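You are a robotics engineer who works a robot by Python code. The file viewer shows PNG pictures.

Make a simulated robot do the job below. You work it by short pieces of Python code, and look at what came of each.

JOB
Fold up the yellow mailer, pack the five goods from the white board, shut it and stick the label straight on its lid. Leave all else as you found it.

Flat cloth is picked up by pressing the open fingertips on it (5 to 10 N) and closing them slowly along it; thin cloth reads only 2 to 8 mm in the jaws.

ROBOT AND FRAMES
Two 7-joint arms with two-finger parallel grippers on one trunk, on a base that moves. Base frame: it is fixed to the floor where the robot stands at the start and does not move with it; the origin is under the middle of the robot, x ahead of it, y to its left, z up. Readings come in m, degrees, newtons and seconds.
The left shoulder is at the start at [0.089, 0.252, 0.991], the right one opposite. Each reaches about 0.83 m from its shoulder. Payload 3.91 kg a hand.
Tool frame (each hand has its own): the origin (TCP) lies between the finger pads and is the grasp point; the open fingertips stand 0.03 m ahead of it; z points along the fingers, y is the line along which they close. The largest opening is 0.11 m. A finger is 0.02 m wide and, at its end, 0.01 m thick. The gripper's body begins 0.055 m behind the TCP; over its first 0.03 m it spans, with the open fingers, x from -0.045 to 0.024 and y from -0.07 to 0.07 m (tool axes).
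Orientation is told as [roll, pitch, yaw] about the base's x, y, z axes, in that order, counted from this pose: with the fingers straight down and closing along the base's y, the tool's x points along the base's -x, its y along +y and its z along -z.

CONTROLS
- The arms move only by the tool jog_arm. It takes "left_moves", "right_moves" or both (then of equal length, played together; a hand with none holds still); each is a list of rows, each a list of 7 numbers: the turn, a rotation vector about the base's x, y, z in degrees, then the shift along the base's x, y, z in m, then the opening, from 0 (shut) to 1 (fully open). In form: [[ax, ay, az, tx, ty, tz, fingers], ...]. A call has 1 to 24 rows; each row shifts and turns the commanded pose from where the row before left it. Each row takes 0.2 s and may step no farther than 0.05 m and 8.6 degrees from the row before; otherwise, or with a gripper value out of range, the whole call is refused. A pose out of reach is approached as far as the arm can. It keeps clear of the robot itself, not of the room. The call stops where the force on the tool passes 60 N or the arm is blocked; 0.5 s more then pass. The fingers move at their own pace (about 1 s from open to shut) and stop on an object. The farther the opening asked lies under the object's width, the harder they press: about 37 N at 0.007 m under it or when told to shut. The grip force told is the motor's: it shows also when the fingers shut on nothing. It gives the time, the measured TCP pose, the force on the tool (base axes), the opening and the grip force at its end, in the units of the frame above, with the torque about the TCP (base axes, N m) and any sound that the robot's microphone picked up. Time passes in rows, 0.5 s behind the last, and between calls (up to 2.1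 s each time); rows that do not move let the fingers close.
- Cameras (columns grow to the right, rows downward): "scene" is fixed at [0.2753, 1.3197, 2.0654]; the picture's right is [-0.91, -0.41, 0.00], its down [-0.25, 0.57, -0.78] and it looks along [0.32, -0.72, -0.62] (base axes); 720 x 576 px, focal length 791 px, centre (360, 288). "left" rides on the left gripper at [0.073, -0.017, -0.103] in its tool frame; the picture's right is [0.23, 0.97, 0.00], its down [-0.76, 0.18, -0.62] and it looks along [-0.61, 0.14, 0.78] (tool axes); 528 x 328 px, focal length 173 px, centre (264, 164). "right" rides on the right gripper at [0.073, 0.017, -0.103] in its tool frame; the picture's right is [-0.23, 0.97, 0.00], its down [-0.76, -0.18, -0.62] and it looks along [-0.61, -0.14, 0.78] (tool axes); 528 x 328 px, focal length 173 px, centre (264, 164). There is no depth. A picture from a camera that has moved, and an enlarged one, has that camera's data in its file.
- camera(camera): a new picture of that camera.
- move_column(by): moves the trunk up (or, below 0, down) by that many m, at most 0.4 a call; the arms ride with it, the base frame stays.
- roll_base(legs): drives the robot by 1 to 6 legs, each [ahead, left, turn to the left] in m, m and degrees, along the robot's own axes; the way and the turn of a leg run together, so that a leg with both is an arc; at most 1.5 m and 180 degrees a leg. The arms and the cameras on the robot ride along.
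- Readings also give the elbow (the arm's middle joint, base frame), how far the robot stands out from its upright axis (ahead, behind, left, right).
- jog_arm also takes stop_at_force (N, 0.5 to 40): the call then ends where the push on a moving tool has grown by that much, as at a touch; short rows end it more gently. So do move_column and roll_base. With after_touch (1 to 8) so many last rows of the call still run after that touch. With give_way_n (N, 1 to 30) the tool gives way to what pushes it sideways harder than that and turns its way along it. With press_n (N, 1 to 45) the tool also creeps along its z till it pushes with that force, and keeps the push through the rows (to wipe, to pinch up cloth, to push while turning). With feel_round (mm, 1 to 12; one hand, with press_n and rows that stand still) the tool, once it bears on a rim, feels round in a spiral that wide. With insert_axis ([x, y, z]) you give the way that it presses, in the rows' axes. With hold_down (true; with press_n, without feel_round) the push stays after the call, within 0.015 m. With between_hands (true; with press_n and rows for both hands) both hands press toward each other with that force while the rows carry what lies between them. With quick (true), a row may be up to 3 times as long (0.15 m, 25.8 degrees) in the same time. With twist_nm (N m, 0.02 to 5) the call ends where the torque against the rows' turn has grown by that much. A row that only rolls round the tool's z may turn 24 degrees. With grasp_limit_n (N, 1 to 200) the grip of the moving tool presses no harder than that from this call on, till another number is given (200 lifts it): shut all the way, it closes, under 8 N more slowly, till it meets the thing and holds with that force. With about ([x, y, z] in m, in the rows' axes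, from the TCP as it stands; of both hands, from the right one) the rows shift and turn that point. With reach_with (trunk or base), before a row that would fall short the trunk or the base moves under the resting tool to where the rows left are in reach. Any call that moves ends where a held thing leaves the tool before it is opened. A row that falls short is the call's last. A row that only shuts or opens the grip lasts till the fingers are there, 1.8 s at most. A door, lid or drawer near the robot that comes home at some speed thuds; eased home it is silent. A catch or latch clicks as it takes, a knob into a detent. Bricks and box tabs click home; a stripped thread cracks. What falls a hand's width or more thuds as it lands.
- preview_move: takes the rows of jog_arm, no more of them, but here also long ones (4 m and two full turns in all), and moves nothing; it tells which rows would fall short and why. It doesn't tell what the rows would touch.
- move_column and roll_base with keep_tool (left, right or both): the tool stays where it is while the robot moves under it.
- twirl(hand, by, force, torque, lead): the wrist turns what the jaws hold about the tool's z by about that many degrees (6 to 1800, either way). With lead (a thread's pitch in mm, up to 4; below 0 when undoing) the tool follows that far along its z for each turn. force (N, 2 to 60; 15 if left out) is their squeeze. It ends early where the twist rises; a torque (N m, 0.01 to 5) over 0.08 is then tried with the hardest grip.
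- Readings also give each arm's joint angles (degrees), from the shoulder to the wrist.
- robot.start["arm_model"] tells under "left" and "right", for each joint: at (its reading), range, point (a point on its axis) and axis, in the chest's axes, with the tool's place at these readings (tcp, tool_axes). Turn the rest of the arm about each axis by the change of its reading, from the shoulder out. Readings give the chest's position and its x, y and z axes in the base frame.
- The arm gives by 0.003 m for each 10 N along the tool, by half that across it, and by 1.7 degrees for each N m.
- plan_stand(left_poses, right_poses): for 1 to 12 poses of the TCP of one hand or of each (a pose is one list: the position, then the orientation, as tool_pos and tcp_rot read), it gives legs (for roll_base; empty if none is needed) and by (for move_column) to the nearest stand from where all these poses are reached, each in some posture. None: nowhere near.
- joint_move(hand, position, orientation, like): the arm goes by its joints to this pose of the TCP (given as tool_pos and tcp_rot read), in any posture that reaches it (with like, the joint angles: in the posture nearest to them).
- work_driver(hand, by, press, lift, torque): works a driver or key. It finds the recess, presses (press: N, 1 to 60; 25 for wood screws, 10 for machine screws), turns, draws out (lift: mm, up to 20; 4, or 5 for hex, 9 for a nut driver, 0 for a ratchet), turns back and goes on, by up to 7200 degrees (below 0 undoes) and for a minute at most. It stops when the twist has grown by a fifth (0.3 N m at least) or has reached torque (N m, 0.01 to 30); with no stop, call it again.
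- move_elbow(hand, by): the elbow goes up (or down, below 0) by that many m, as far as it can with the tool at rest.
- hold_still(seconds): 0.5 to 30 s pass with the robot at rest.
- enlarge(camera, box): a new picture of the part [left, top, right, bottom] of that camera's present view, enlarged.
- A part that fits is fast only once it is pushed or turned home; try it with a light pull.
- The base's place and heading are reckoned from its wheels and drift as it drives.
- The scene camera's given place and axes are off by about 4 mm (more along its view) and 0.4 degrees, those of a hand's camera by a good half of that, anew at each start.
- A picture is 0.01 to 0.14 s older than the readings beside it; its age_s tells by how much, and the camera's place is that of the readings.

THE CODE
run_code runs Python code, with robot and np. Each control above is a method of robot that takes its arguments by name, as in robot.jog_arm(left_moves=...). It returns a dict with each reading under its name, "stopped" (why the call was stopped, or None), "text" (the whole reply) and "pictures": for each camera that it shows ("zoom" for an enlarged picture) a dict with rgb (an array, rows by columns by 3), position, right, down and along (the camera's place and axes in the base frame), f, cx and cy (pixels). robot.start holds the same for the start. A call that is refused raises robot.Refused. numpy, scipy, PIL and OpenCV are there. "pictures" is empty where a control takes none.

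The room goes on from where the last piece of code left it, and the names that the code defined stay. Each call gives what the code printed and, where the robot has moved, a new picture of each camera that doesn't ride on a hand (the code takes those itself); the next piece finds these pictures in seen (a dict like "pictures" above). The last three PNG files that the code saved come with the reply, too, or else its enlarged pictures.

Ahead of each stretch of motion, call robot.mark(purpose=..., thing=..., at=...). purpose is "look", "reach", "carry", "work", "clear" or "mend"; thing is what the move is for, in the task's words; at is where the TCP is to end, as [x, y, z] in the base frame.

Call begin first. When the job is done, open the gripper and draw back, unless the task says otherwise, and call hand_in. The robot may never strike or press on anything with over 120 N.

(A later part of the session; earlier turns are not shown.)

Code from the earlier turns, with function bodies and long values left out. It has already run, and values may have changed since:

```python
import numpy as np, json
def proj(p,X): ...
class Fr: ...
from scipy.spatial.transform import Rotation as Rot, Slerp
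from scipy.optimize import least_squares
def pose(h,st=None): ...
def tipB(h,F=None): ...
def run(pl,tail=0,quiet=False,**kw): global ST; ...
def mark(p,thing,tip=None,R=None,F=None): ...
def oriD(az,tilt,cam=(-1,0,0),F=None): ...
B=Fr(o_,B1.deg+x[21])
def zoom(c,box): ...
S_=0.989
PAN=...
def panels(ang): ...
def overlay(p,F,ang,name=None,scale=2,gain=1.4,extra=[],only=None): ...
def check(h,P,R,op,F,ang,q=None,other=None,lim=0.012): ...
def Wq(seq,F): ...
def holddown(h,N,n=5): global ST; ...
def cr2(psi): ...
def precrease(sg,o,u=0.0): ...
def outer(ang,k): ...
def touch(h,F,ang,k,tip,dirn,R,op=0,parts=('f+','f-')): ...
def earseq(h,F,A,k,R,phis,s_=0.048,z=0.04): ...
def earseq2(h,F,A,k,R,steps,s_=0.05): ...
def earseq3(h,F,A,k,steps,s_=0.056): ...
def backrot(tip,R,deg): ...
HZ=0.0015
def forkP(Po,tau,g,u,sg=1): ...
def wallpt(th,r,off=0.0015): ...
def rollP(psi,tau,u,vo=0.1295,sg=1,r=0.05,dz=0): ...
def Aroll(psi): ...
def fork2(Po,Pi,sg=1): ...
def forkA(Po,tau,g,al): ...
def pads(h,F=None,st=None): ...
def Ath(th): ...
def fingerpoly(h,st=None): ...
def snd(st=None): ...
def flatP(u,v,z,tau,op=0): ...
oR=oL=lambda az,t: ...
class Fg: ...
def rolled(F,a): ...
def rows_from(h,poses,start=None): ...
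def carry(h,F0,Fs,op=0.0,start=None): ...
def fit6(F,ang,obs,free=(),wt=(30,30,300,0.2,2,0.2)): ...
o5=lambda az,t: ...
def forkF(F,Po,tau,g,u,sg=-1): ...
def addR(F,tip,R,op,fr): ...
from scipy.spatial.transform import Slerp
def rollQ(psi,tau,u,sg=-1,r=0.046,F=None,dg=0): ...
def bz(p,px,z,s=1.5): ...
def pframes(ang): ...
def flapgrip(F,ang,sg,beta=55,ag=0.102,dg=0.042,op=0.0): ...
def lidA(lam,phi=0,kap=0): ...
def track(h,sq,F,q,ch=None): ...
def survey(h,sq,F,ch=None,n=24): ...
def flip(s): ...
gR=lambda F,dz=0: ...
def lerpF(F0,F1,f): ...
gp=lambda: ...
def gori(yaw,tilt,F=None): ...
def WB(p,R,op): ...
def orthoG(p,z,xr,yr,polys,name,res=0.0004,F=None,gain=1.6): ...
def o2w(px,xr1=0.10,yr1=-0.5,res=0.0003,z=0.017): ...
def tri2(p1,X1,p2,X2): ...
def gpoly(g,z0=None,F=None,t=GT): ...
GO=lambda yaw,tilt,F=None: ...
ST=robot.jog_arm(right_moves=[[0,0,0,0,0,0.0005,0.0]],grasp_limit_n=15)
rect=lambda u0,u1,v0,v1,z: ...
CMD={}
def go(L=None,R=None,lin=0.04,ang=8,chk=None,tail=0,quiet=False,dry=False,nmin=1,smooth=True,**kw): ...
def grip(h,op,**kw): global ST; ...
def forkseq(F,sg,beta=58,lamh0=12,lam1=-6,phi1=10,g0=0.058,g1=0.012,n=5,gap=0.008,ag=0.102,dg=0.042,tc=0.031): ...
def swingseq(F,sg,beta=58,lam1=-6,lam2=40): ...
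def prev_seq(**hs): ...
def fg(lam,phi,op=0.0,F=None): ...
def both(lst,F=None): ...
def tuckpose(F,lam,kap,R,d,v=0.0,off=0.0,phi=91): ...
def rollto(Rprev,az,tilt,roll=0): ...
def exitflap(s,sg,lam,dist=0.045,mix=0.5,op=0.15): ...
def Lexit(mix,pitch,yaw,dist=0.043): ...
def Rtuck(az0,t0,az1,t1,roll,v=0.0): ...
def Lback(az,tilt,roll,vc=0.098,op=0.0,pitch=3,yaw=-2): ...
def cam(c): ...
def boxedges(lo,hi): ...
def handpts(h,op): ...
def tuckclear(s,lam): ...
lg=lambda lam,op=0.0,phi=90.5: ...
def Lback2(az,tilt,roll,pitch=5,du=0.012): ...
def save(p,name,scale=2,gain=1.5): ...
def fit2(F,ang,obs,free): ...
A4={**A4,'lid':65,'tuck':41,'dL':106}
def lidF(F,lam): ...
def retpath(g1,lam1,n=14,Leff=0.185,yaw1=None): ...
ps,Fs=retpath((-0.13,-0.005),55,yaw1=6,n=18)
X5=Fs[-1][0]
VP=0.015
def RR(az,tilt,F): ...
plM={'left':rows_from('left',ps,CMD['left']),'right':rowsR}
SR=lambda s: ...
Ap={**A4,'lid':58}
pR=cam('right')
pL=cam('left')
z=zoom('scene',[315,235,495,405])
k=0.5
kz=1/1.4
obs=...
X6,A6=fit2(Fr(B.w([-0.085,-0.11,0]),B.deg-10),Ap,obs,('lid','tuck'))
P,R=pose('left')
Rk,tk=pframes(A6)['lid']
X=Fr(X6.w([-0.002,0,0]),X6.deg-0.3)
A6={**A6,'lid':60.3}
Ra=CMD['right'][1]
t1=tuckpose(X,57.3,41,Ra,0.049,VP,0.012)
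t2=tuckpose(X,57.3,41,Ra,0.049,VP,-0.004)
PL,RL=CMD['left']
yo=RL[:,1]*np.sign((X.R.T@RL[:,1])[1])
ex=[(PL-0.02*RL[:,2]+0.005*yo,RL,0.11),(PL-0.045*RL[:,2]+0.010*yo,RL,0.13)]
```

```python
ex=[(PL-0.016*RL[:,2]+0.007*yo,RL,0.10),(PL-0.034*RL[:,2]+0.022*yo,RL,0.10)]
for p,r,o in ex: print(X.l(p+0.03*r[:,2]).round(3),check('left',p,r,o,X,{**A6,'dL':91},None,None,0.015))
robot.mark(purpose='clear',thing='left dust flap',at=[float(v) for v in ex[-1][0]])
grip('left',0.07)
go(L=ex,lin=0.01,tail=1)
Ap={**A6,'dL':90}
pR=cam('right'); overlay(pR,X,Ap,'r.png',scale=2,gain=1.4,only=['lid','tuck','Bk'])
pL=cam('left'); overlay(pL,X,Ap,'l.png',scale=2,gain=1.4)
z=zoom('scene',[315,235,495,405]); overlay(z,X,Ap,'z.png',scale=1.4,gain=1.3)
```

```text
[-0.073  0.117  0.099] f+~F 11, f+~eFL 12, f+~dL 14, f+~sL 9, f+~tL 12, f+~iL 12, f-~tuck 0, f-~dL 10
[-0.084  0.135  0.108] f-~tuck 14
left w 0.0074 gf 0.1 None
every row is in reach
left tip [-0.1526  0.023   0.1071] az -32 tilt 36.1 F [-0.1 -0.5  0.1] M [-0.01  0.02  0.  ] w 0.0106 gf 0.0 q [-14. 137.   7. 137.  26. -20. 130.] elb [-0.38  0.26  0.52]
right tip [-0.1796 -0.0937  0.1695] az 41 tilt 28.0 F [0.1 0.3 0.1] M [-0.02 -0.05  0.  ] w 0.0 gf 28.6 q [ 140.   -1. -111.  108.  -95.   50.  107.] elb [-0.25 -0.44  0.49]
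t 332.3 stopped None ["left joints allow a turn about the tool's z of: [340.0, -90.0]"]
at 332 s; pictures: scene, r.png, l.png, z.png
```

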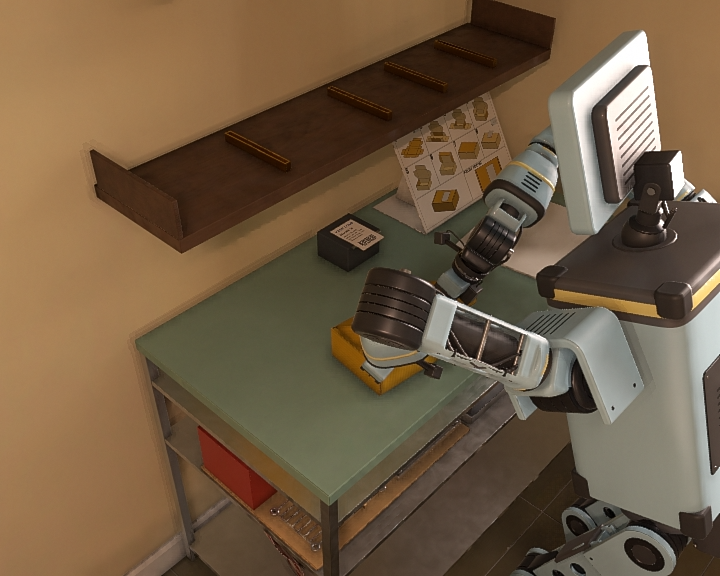

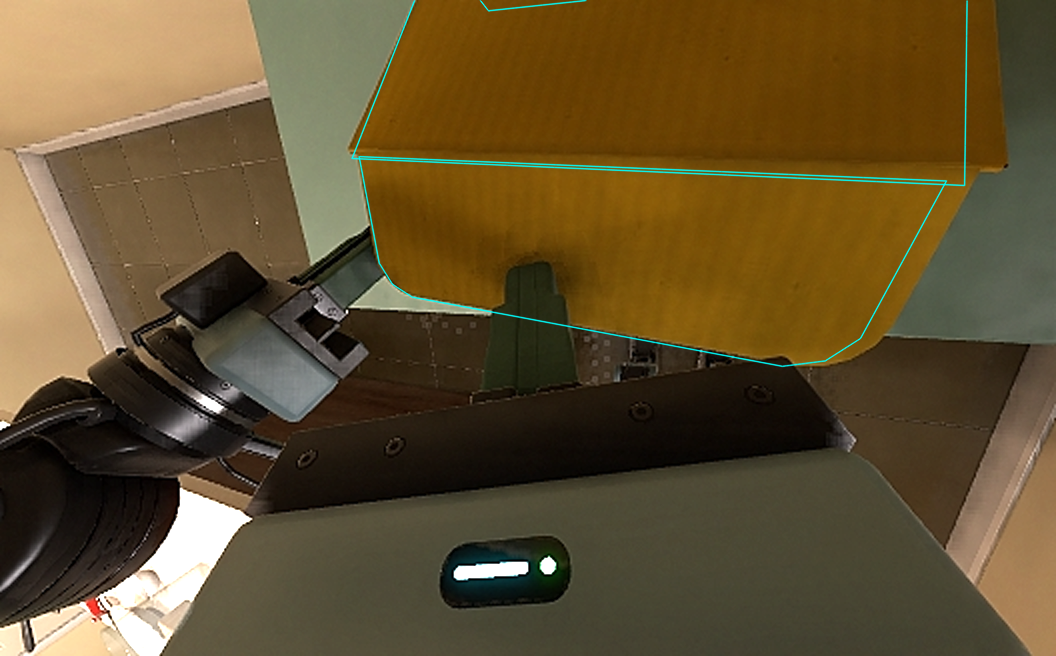

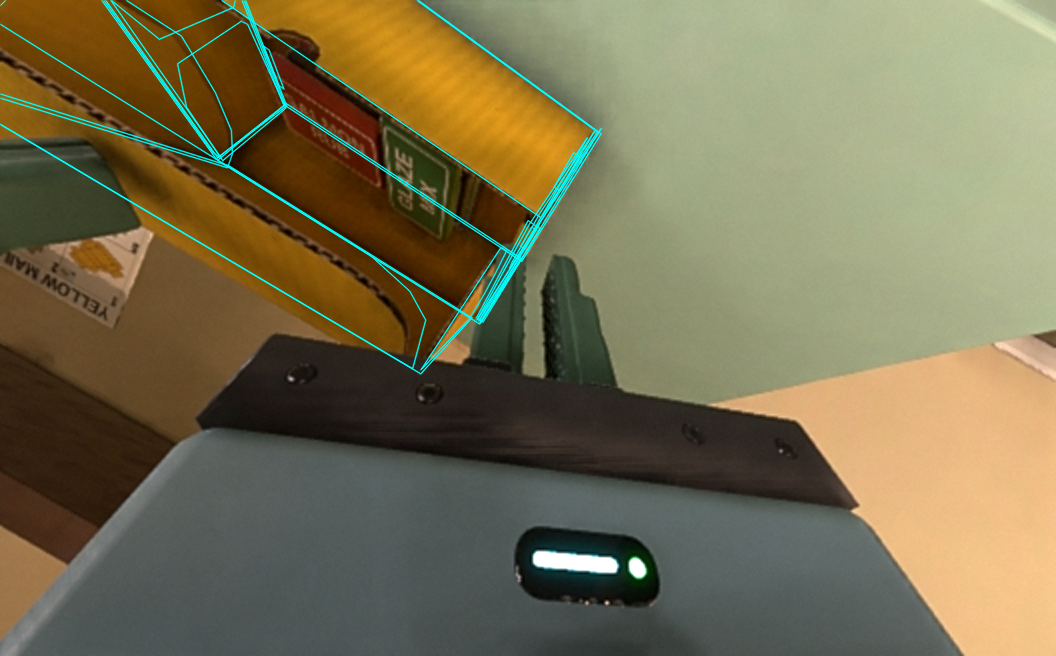

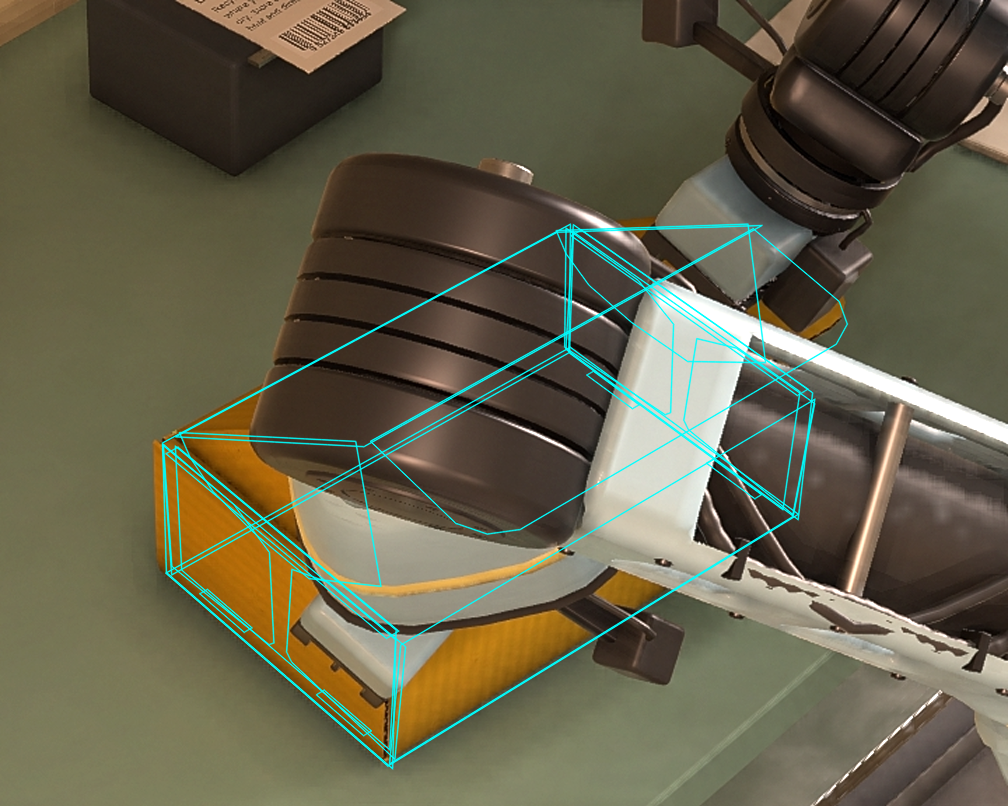

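```python
k=0.5;kz=1/1.4
def fit3(F,ang,obs,free):
    "like fit, but an observation may name the outer face (5th item True)"
    def pt(a,kk,vi,outer_):
        Rk,tk=pframes(a)[kk];u,v=PAN[kk][2][vi];return Rk@np.array([u*S_,v*S_,0.0 if outer_ else 0.003])+tk
    f0=np.r_[B.l(F.o)[:2],F.deg-B.deg]
    def f(x):
        Fx=Fr(B.w([x[0],x[1],0]),B.deg+x[2]);a=dict(ang);a.update(zip(free,x[3:]));o=[]
        for ob in obs:
            kk,vi,p,uv=ob[:4];Xw=Fx.w(pt(a,kk,vi,len(ob)>4));o+=list((proj(p,Xw)-np.array(uv))*np.linalg.norm(Xw-p['position'])/p['f']*1000)
        return np.r_[o,(x[3:]-[ang.get(q,0) for q in free])*0.005]
    so=least_squares(f,np.r_[f0,[ang.get(q,0) for q in free]],x_scale=np.r_[0.001,0.001,0.3,[1]*len(free)]);x=so.x
    a=dict(ang);a.update({q:round(float(v),1) for q,v in zip(free,x[3:])});print('pose',x[:3].round(4),{q:a[q] for q in free},'res',so.fun[:2*len(obs)].round(1))
    return Fr(B.w([x[0],x[1],0]),B.deg+x[2]),a
obs=[('lid',1,pR,(349*k,150*k),1),('lid',2,pR,(1007*k,166*k),1),('tuck',3,pR,(415*k,297*k),1),('tuck',4,pR,(815*k,367*k),1),
     ('F',1,pL,(598*k,131*k),1),('F',0,pL,(533*k,215*k),1),('lid',3,pL,(222*k,165*k)),
     ('Bk',1,z,(153*kz,441*kz),1),('Bk',0,z,(157*kz,568*kz),1),('F',1,z,(386*kz,763*kz),1)]
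X7,A7=fit3(X,Ap,obs,('lid','tuck'))
X=X7; At=A7
Rk_,tk_=pframes(A7)['tuck']; print('finger on tuck',(Rk_.T@(tipB('right',X)-tk_)-[0.3165*S_,0,0]).round(4))
PL,RL=CMD['left']
def Lback3(az,tilt,roll,vc=0.10):
    Rk=rollto(RL,az,tilt,roll); Rm=Slerp([0,1],Rot.from_matrix([RL,Rk]))
    return [([-0.07,0.165,0.112],Rm(0.1).as_matrix(),0.08,At),([0.0,0.182,0.112],Rm(0.4).as_matrix(),0.03,At),([0.075,0.182,0.105],Rm(0.8).as_matrix(),0,At),([0.118,0.155,0.088],Rk,0,At),([0.12,0.118,0.07],Rk,0,At),([0.109,vc,0.06],Rk,0,At)]
for c in [(-75,42,0),(-75,42,30),(-70,45,20),(-80,48,20)]:
    s=Lback3(*c); em,mm,out=track('left',s,X,np.array(ST['left_joint angles'],float)); print(c,'cam',(X.R.T@s[-1][1][:,0]).round(2),'err %.3f margin %.0f'%(em,mm),out[-1].round(0)); prev_seq(left=s)
```

```text
pose [-0.084  -0.1258 -7.1804] {'lid': 59.6, 'tuck': 39.0} res [ 1.  -2.7 -0.9 -1.5 -3.4 -0.5 -5.8  0.9 -4.  -2.5  0.5 -1.4  5.   0.9  3.7 -3.5  6.3 -1.4  4.8 -1.2]
finger on tuck [ 0.0523  0.0199 -0.0074]
(-75, 42, 0) cam [-0.98 -0.09 -0.15] err 0.000 margin 0 [-62. 147.  51.  64. -18.  50. 169.]
every row is in reach
(-75, 42, 30) cam [-0.84  0.3  -0.45] err 0.000 margin 0 [-62. 147.  51.  64. -18.  50. 139.]
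every row is in reach
(-70, 45, 20) cam [-0.89  0.13 -0.43] err 0.000 margin 0 [-59. 147.  43.  68.  -5.  43. 140.]
every row is in reach
(-80, 48, 20) cam [-0.91  0.18 -0.37] err 0.007 margin 0 [-66. 147.  53.  58. -12.  56. 142.]
left hand would fall short: row 5, 6 (row 5: joint 1, 2 at its end (1 is at the shoulder); short by 0.033 m and 0.0 degrees; another posture of the arm reaches the last pose; with reach_with the robot looks for a place from which the rows are in reach)
at 332 s; pictures: scene
```

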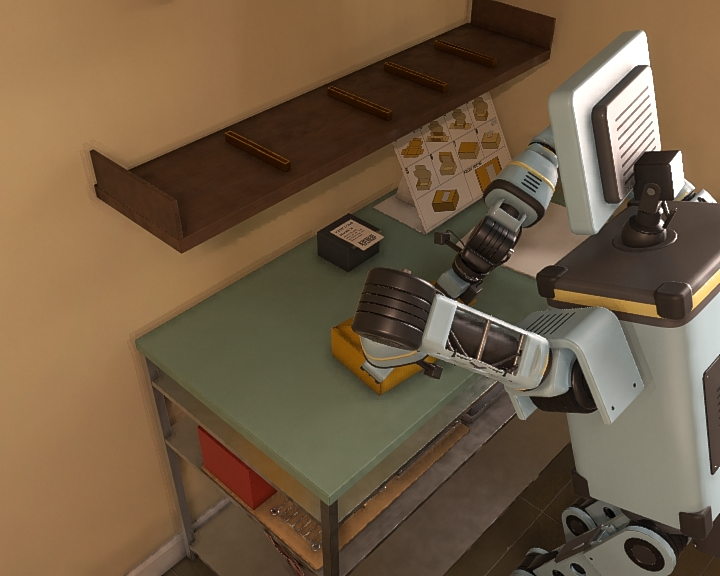

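```python
sB=Lback3(-72,43,20)
mark('reach','back of the mailer (to steady it)',sB[-1][0],sB[-1][1],X)
go(L=Wq(sB[:-1]+[([0.118,0.104,0.062],sB[-1][1],0,At)],X),lin=0.03,chk=At)
pR=cam('right'); overlay(pR,X,At,'r.png',scale=2,gain=1.4,only=['lid','tuck','Bk'])
pL=cam('left'); overlay(pL,X,At,'l.png',scale=2,gain=1.4)
z=zoom('scene',[315,235,495,405]); overlay(z,X,At,'z.png',scale=1.4,gain=1.3)
P,R=pose('left'); print(tipB('left',X),check('left',P,R,0,X,At,None,None,0.02))
```

```text
every row is in reach
left tip [ 0.045  -0.0384  0.0623] az -79 tilt 42.8 F [ 0.6  0.4 -0.5] M [-0.05 -0.05 -0.01] w 0.0001 gf 29.3 q [-62. 147.  50.  64. -16.  47. 147.] elb [-0.25  0.19  0.36]
right tip [-0.1803 -0.0931  0.1668] az 41 tilt 27.9 F [0.4 0.6 2.2] M [ 0.04 -0.01  0.  ] w 0.0 gf 28.2 q [ 140.   -1. -111.  108.  -96.   50.  107.] elb [-0.25 -0.44  0.49]
t 334.9 stopped None ["left joints allow a turn about the tool's z of: [320.0, -20.0]"]
[0.1171 0.1028 0.0623] f+~Bk 19, f+~lid 20, f+~eBL 18, f+~sL 20, f-~Bk 15, f-~lid 15, f-~eBL 17, f-~dL 16, f-~sL 19
at 335 s; pictures: scene, r.png, l.png, z.png
```

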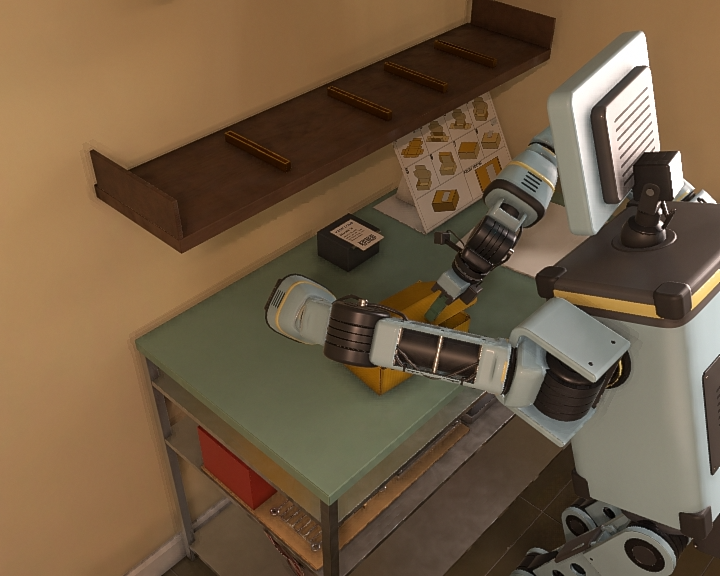

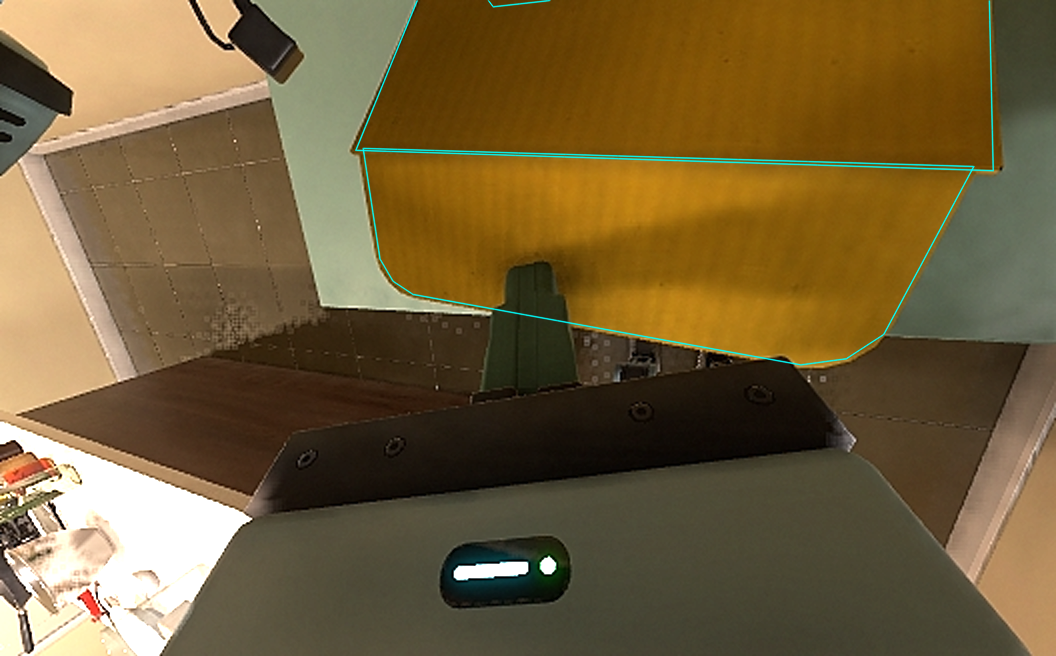

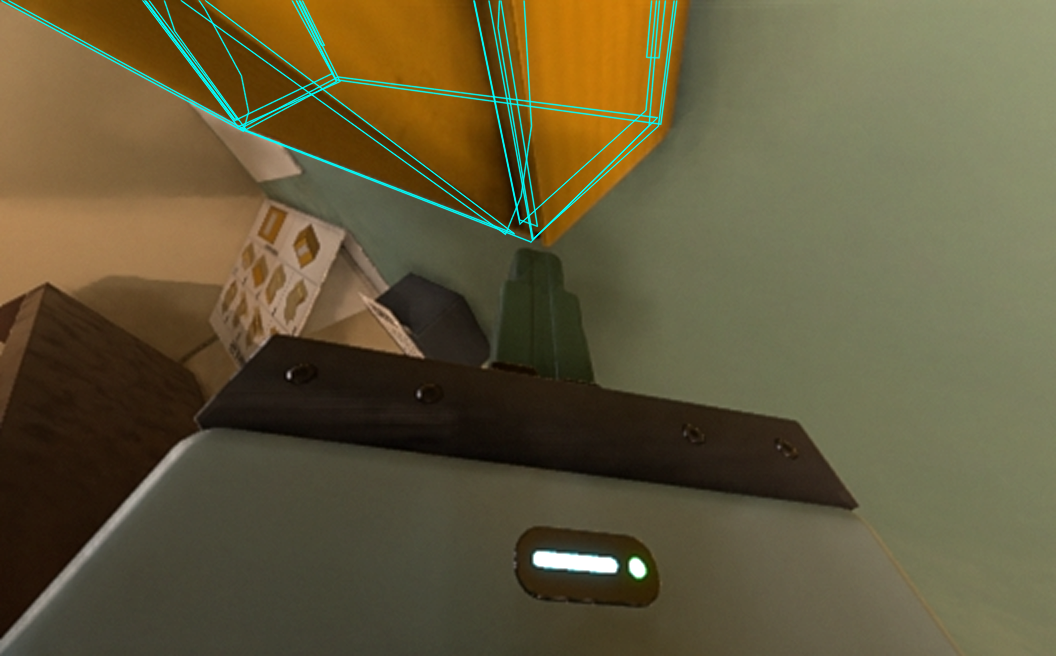

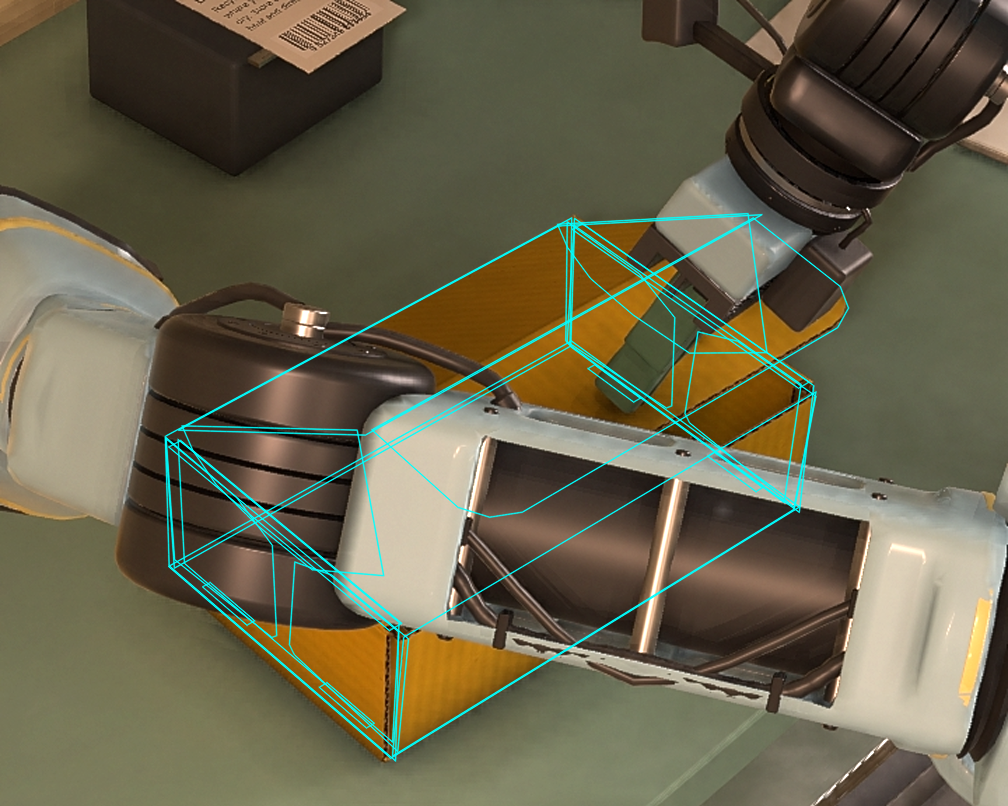

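```python
X=Fr(X.w([0,0.002,0]),X.deg)
tl=tipB('left',X); Rk=CMD['left'][1]
go(L=[(CMD['left'][0]+X.R@np.array([-0.0115,0,0]),Rk,0.0)],lin=0.004,stop_at_force=2.0)
pL=cam('left'); overlay(pL,X,At,'l.png',scale=2,gain=1.4)
pR=cam('right'); overlay(pR,X,At,'r.png',scale=2,gain=1.4,only=['lid','tuck','Bk'])
print(tipB('left',X),tipB('right',X))
```

```text
every row is in reach
left tip [ 0.0339 -0.0358  0.0628] az -79 tilt 43.0 F [-0.4  0.3 -0.4] M [-0.04  0.01 -0.03] w 0.0001 gf 29.2 q [-60. 145.  49.  68. -16.  45. 147.] elb [-0.26  0.2   0.36]
right tip [-0.1792 -0.0932  0.169 ] az 41 tilt 28.0 F [-0.4 -0.3  1.4] M [-0.    0.03  0.02] w 0.0 gf 28.7 q [ 140.   -1. -111.  108.  -95.   51.  107.] elb [-0.25 -0.44  0.49]
t 336.2 stopped None ["left joints allow a turn about the tool's z of: [320.0, -20.0]"]
[0.1058 0.102  0.0628] [-0.0985  0.0184  0.169 ]
at 336 s; pictures: scene, l.png, r.png
```

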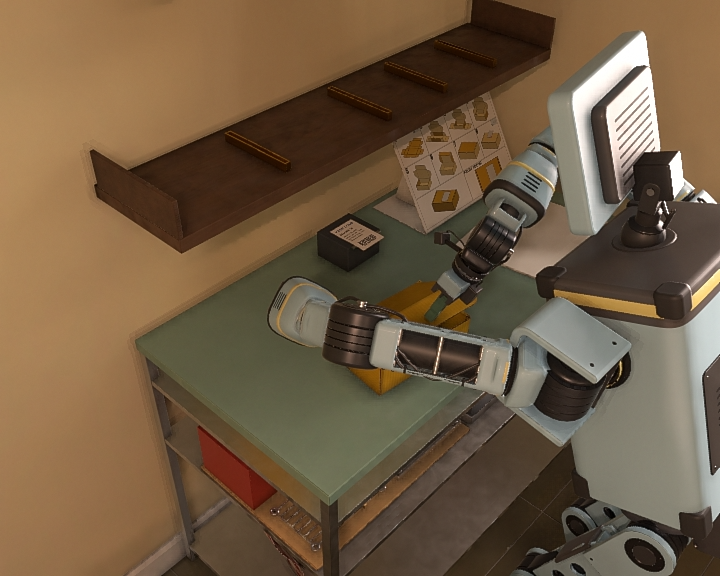

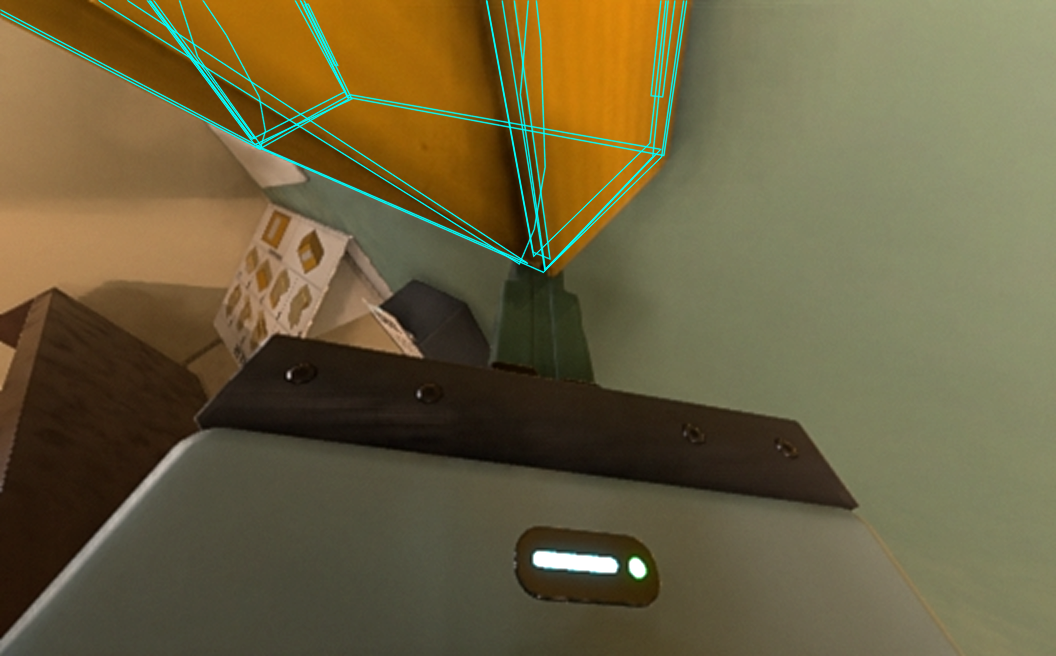

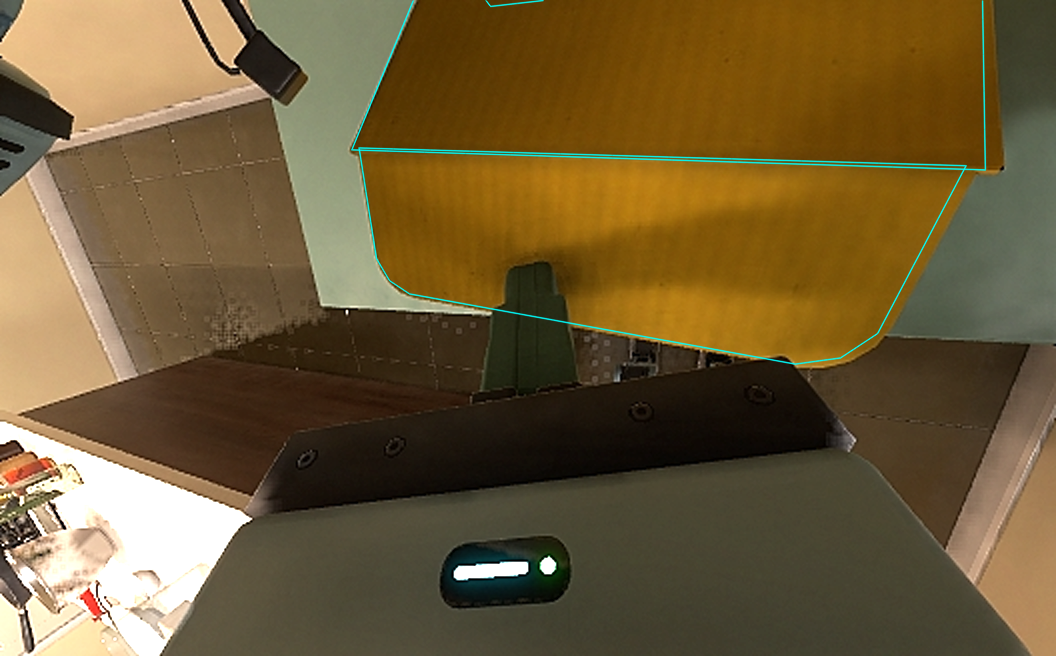

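```python
CMD.pop('right',None); Ra=pose('right')[1]; VP=0.018
Rz=oriD(12,42,(1,0,1),X); sl=Slerp([0,1],Rot.from_matrix([Ra,Rz])); SR=lambda s:sl(s).as_matrix()
print((X.R.T@Ra).round(2),np.degrees(Rot.from_matrix(Rz@Ra.T).magnitude()))
st1=[(56,46,0.05,0.0515,0),(55.3,53,0.13,0.051,0),(54.7,60,0.22,0.0505,-0.0005),(54.3,67,0.32,0.05,-0.001),(54,74,0.42,0.0495,-0.001),(54,81,0.52,0.049,-0.0015),(54,88,0.62,0.0485,-0.002),(54.3,95,0.72,0.048,-0.002)]
sq=[tuckpose(X,l,k_,SR(s),d_,VP,o) for l,k_,s,d_,o in st1]
print(np.round(tuckpose(X,56.6,40,Ra,0.052,VP)[0],4),tipB('right',X))
mark('work','tuck flap of the lid',sq[-1][0],sq[-1][1],X)
go(R=Wq(sq,X),lin=0.005,ang=2.5,tail=2)
Ap=lidA(54.3,90,95); Ap['F']=86
pR=cam('right'); overlay(pR,X,Ap,'r.png',scale=2,gain=1.4,only=['lid','tuck','F'])
pL=cam('left'); overlay(pL,X,Ap,'l.png',scale=2,gain=1.4)
z=zoom('scene',[345,245,495,405]); overlay(z,X,Ap,'z.png',scale=1.4,gain=1.3); print(tipB('right',X),np.round(sq[-1][0],4))
```

```text
[[ 0.91  0.28  0.31]
 [ 0.17 -0.92  0.35]
 [ 0.39 -0.27 -0.88]] 24.955967358571474
[-0.0984  0.018   0.167 ] [-0.0985  0.0184  0.169 ]
every row is in reach
left tip [ 0.0341 -0.0367  0.0626] az -79 tilt 43.0 F [2.2 0.3 2.1] M [-0.03  0.05  0.04] w 0.0001 gf 28.6 q [-61. 145.  49.  68. -16.  45. 147.] elb [-0.25  0.2   0.36]
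right tip [-0.1554 -0.098   0.1334] az 13 tilt 37.2 F [-5.2 -1.7  3. ] M [-0.05  0.02 -0.06] w 0.0 gf 28.7 q [ 124.   -6. -105.  106. -119.   78.  119.] elb [-0.23 -0.41  0.41]
t 339.2 stopped None ["right joints allow a turn about the tool's z of: [90.0, -90.0]"]
[-0.0743  0.0166  0.1334] [-0.0717  0.018   0.1324]
at 339 s; pictures: scene, r.png, l.png, z.png
```

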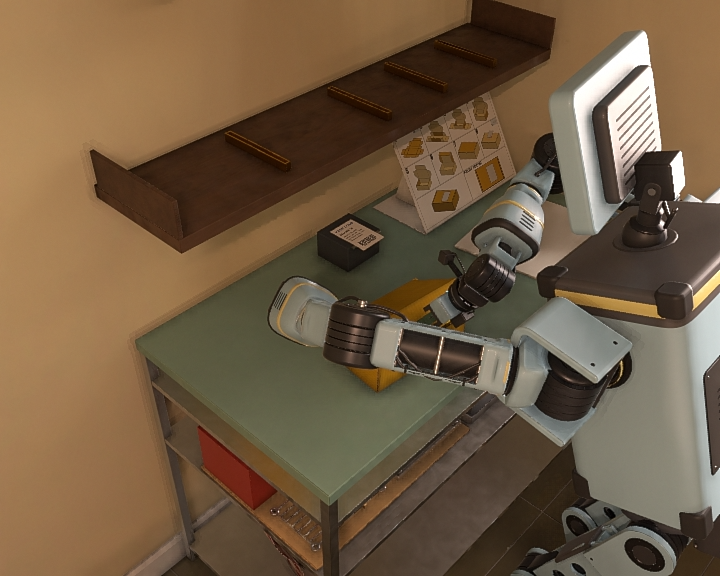

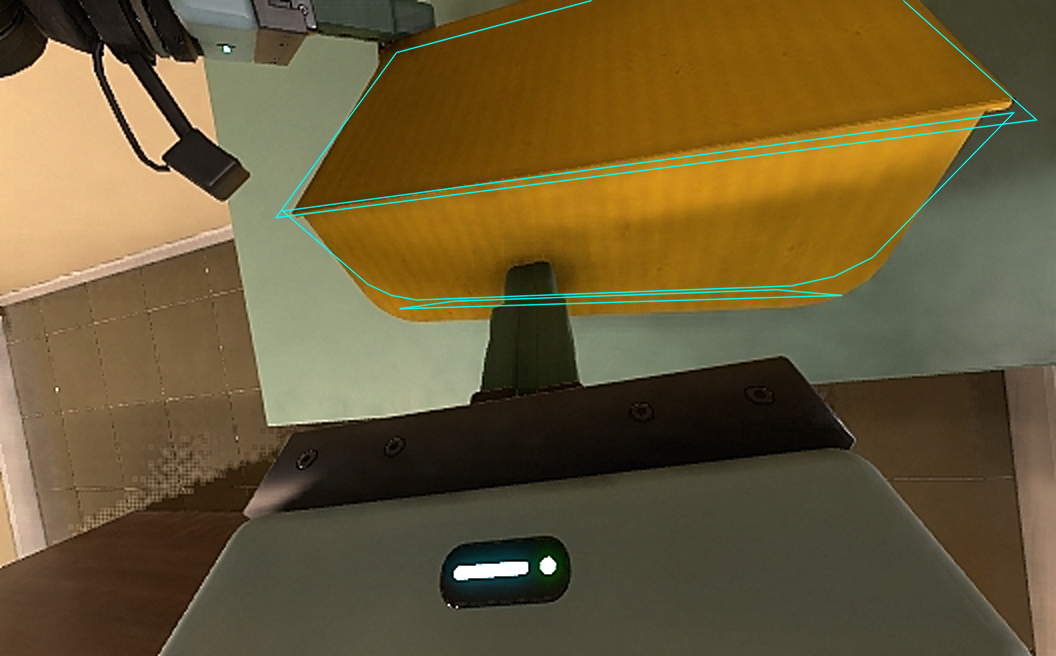

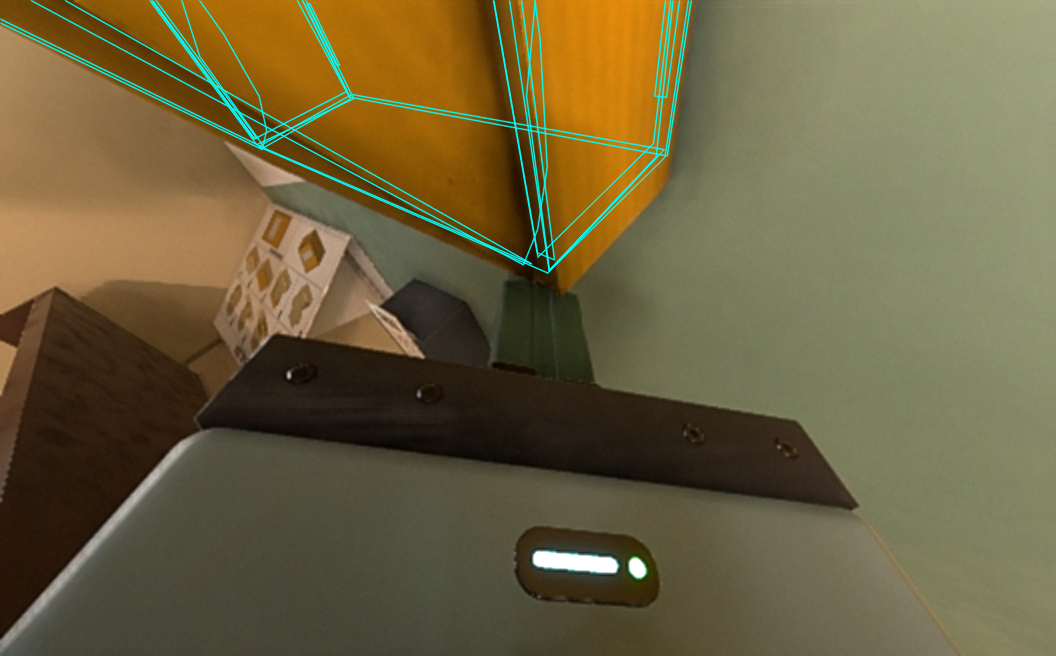

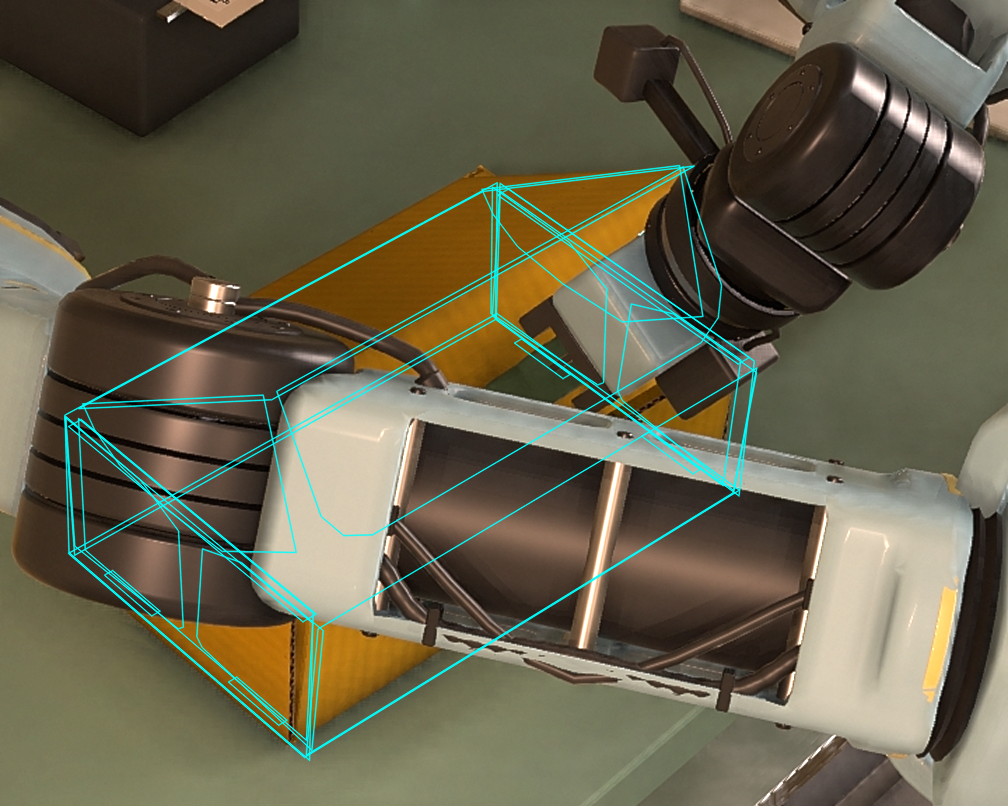

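```python
k=0.5;kz=1/1.4
obs=[('lid',1,pR,(291*k,211*k),1),('lid',2,pR,(1010*k,102*k),1),('tuck',3,pR,(413*k,321*k),1),('tuck',4,pR,(800*k,305*k),1),('Bk',1,pR,(380*k,42*k),1),
     ('Bk',0,pL,(665*k,183*k),1),('Bk',2,z,(482*kz,167*kz),1),('F',1,z,(293*kz,741*kz),1)]
X8,A8=fit3(X,Ap,obs,('lid','tuck'))
print(B.l(X.o),X.deg-B.deg)
overlay(pR,X8,A8,'r.png',scale=2,gain=1.4,only=['lid','tuck','F']);overlay(pL,X8,A8,'l.png',scale=2,gain=1.4);overlay(z,X8,A8,'z.png',scale=1.4,gain=1.3)
Rk_,tk_=pframes(A8)['tuck']; print('finger on tuck',(Rk_.T@(tipB('right',X8)-tk_)-[0.3165*S_,0,0]).round(4))
P,R=pose('left'); print(tipB('left',X8),check('left',P,R,0,X8,A8,None,None,0.008)); print(panels(A8)['tuck'].round(3)[3])
```

```text
pose [-0.0739 -0.1245 -6.4692] {'lid': 61.1, 'tuck': 78.7} res [-1.3 -0.2  0.7 -0.2  1.6 -0.1 -2.2  1.8  1.4 -4.  -0.5 -3.2 -4.1  1.1  2.4  2.9]
[-0.0838 -0.1238  0.    ] -7.180410676024408
finger on tuck [ 0.0456  0.0171 -0.0048]
[0.0975 0.0994 0.0626] f+~Bk 0, f+~lid 2, f+~eBL 1, f+~dL 4, f+~sL 2, f+~tL 6, f+~iL 5, f-~Bk 0, f-~lid 0, f-~eBL 4, f-~dL 1, f-~sL 4, f-~tL 6, f-~iL 5
[-0.097  0.093  0.108]
at 339 s; pictures: r.png, l.png, z.png
```

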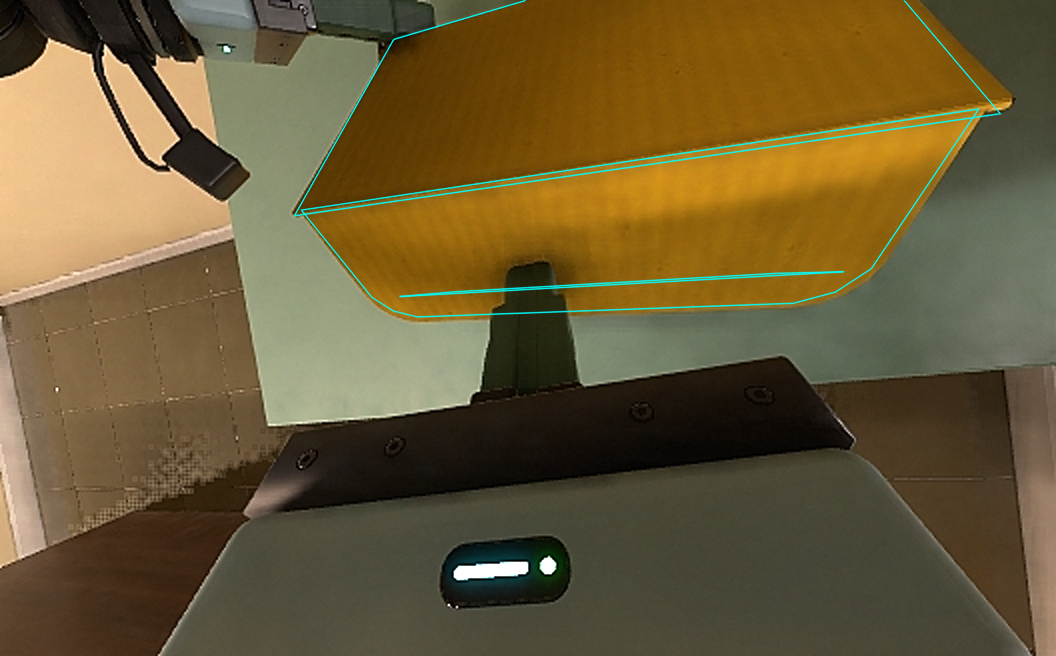

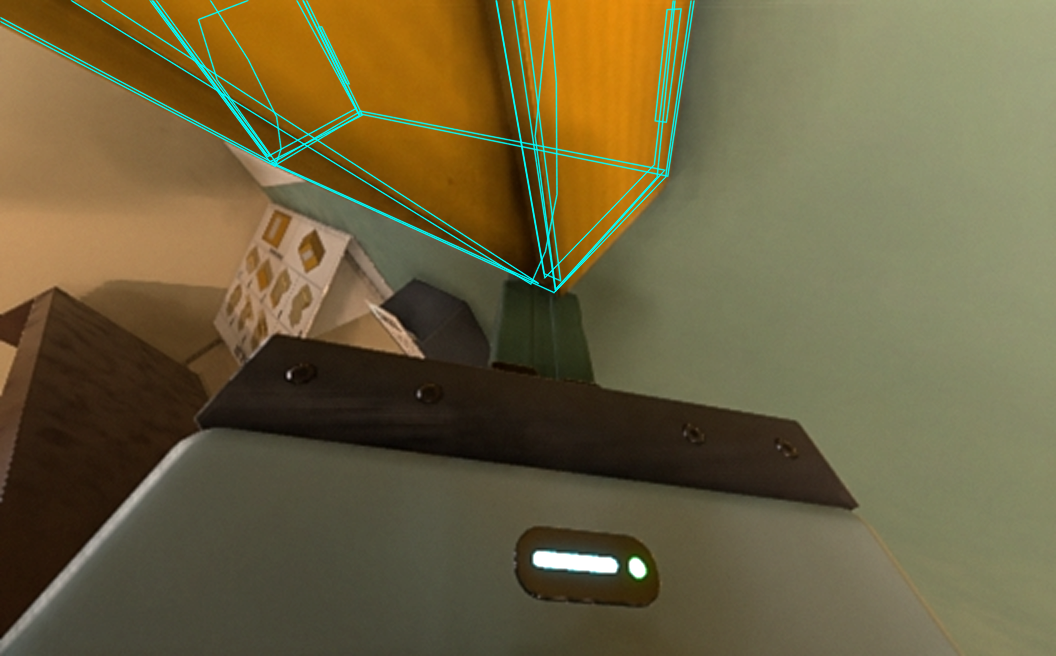

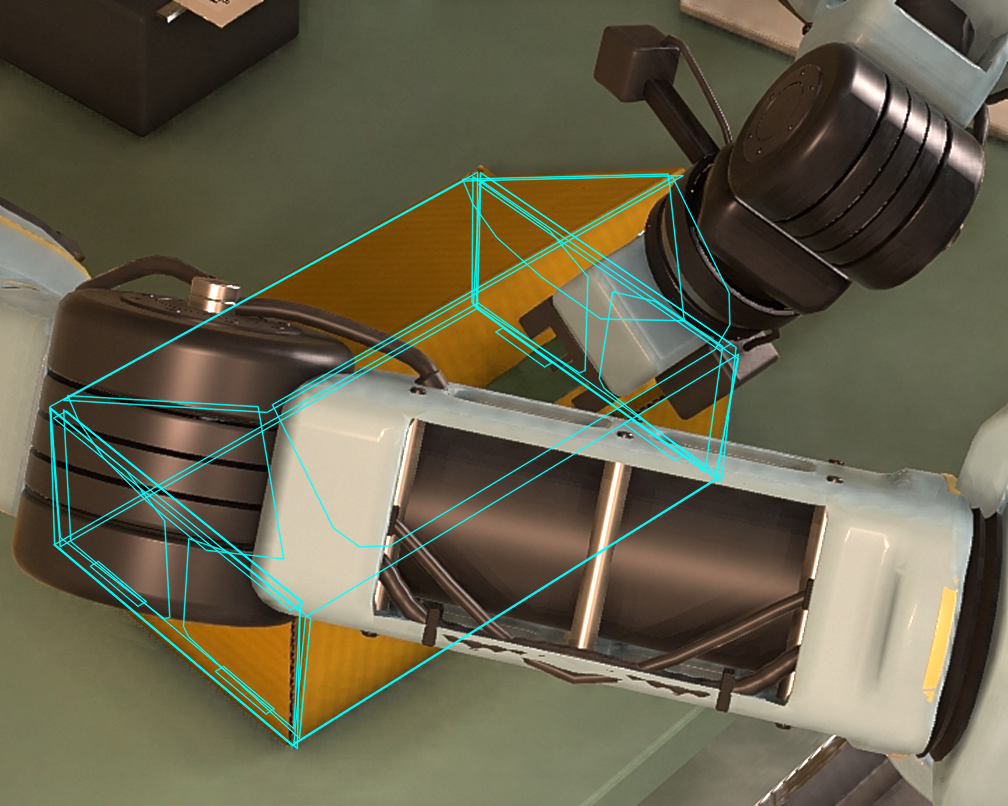

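```python
X=X8
st2=[(57.6,85,0.78,0.0455,-0.003),(57.2,91,0.85,0.045,-0.0035),(57,97,0.92,0.045,-0.004),(57.3,102,0.97,0.045,-0.004),(58,106,1.0,0.045,-0.004)]
sq=[tuckpose(X,l,k_,SR(s),d_,VP,o) for l,k_,s,d_,o in st2]
print(X.l(CMD['right'][0]+0.03*CMD['right'][1][:,2]).round(4),np.round([s[0] for s in sq],4))
go(R=Wq(sq,X),lin=0.004,ang=2.5,tail=2)
Ap=lidA(58,90,105); Ap['F']=86
pR=cam('right'); overlay(pR,X,Ap,'r.png',scale=2,gain=1.4,only=['lid','tuck','F'])
pL=cam('left'); overlay(pL,X,Ap,'l.png',scale=2,gain=1.4)
z=zoom('scene',[345,245,495,405]); overlay(z,X,Ap,'z.png',scale=1.4,gain=1.3); print(tipB('right',X),np.round(sq[-1][0],4))
```

```text
[-0.0813  0.0184  0.1324] [[-0.0774  0.018   0.1291]
 [-0.0731  0.018   0.1277]
 [-0.069   0.018   0.1257]
 [-0.0662  0.018   0.1233]
 [-0.0642  0.018   0.1204]]
every row is in reach
left tip [ 0.0345 -0.0365  0.063 ] az -79 tilt 43.0 F [ 2.8 -0.1  1.8] M [-0.01  0.03  0.02] w 0.0001 gf 28.8 q [-60. 145.  49.  68. -16.  45. 147.] elb [-0.25  0.2   0.36]
right tip [-0.1389 -0.0999  0.1223] az 4 tilt 41.9 F [-4.6 -1.3  3. ] M [-0.02 -0.03 -0.03] w 0.0 gf 28.4 q [ 123.  -10. -109.  102. -122.   82.  123.] elb [-0.22 -0.39  0.4 ]
t 340.9 stopped None ["right joints allow a turn about the tool's z of: [80.0, -40.0]"]
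[-0.0673  0.017   0.1223] [-0.0642  0.018   0.1204]
at 341 s; pictures: scene, r.png, l.png, z.png
```

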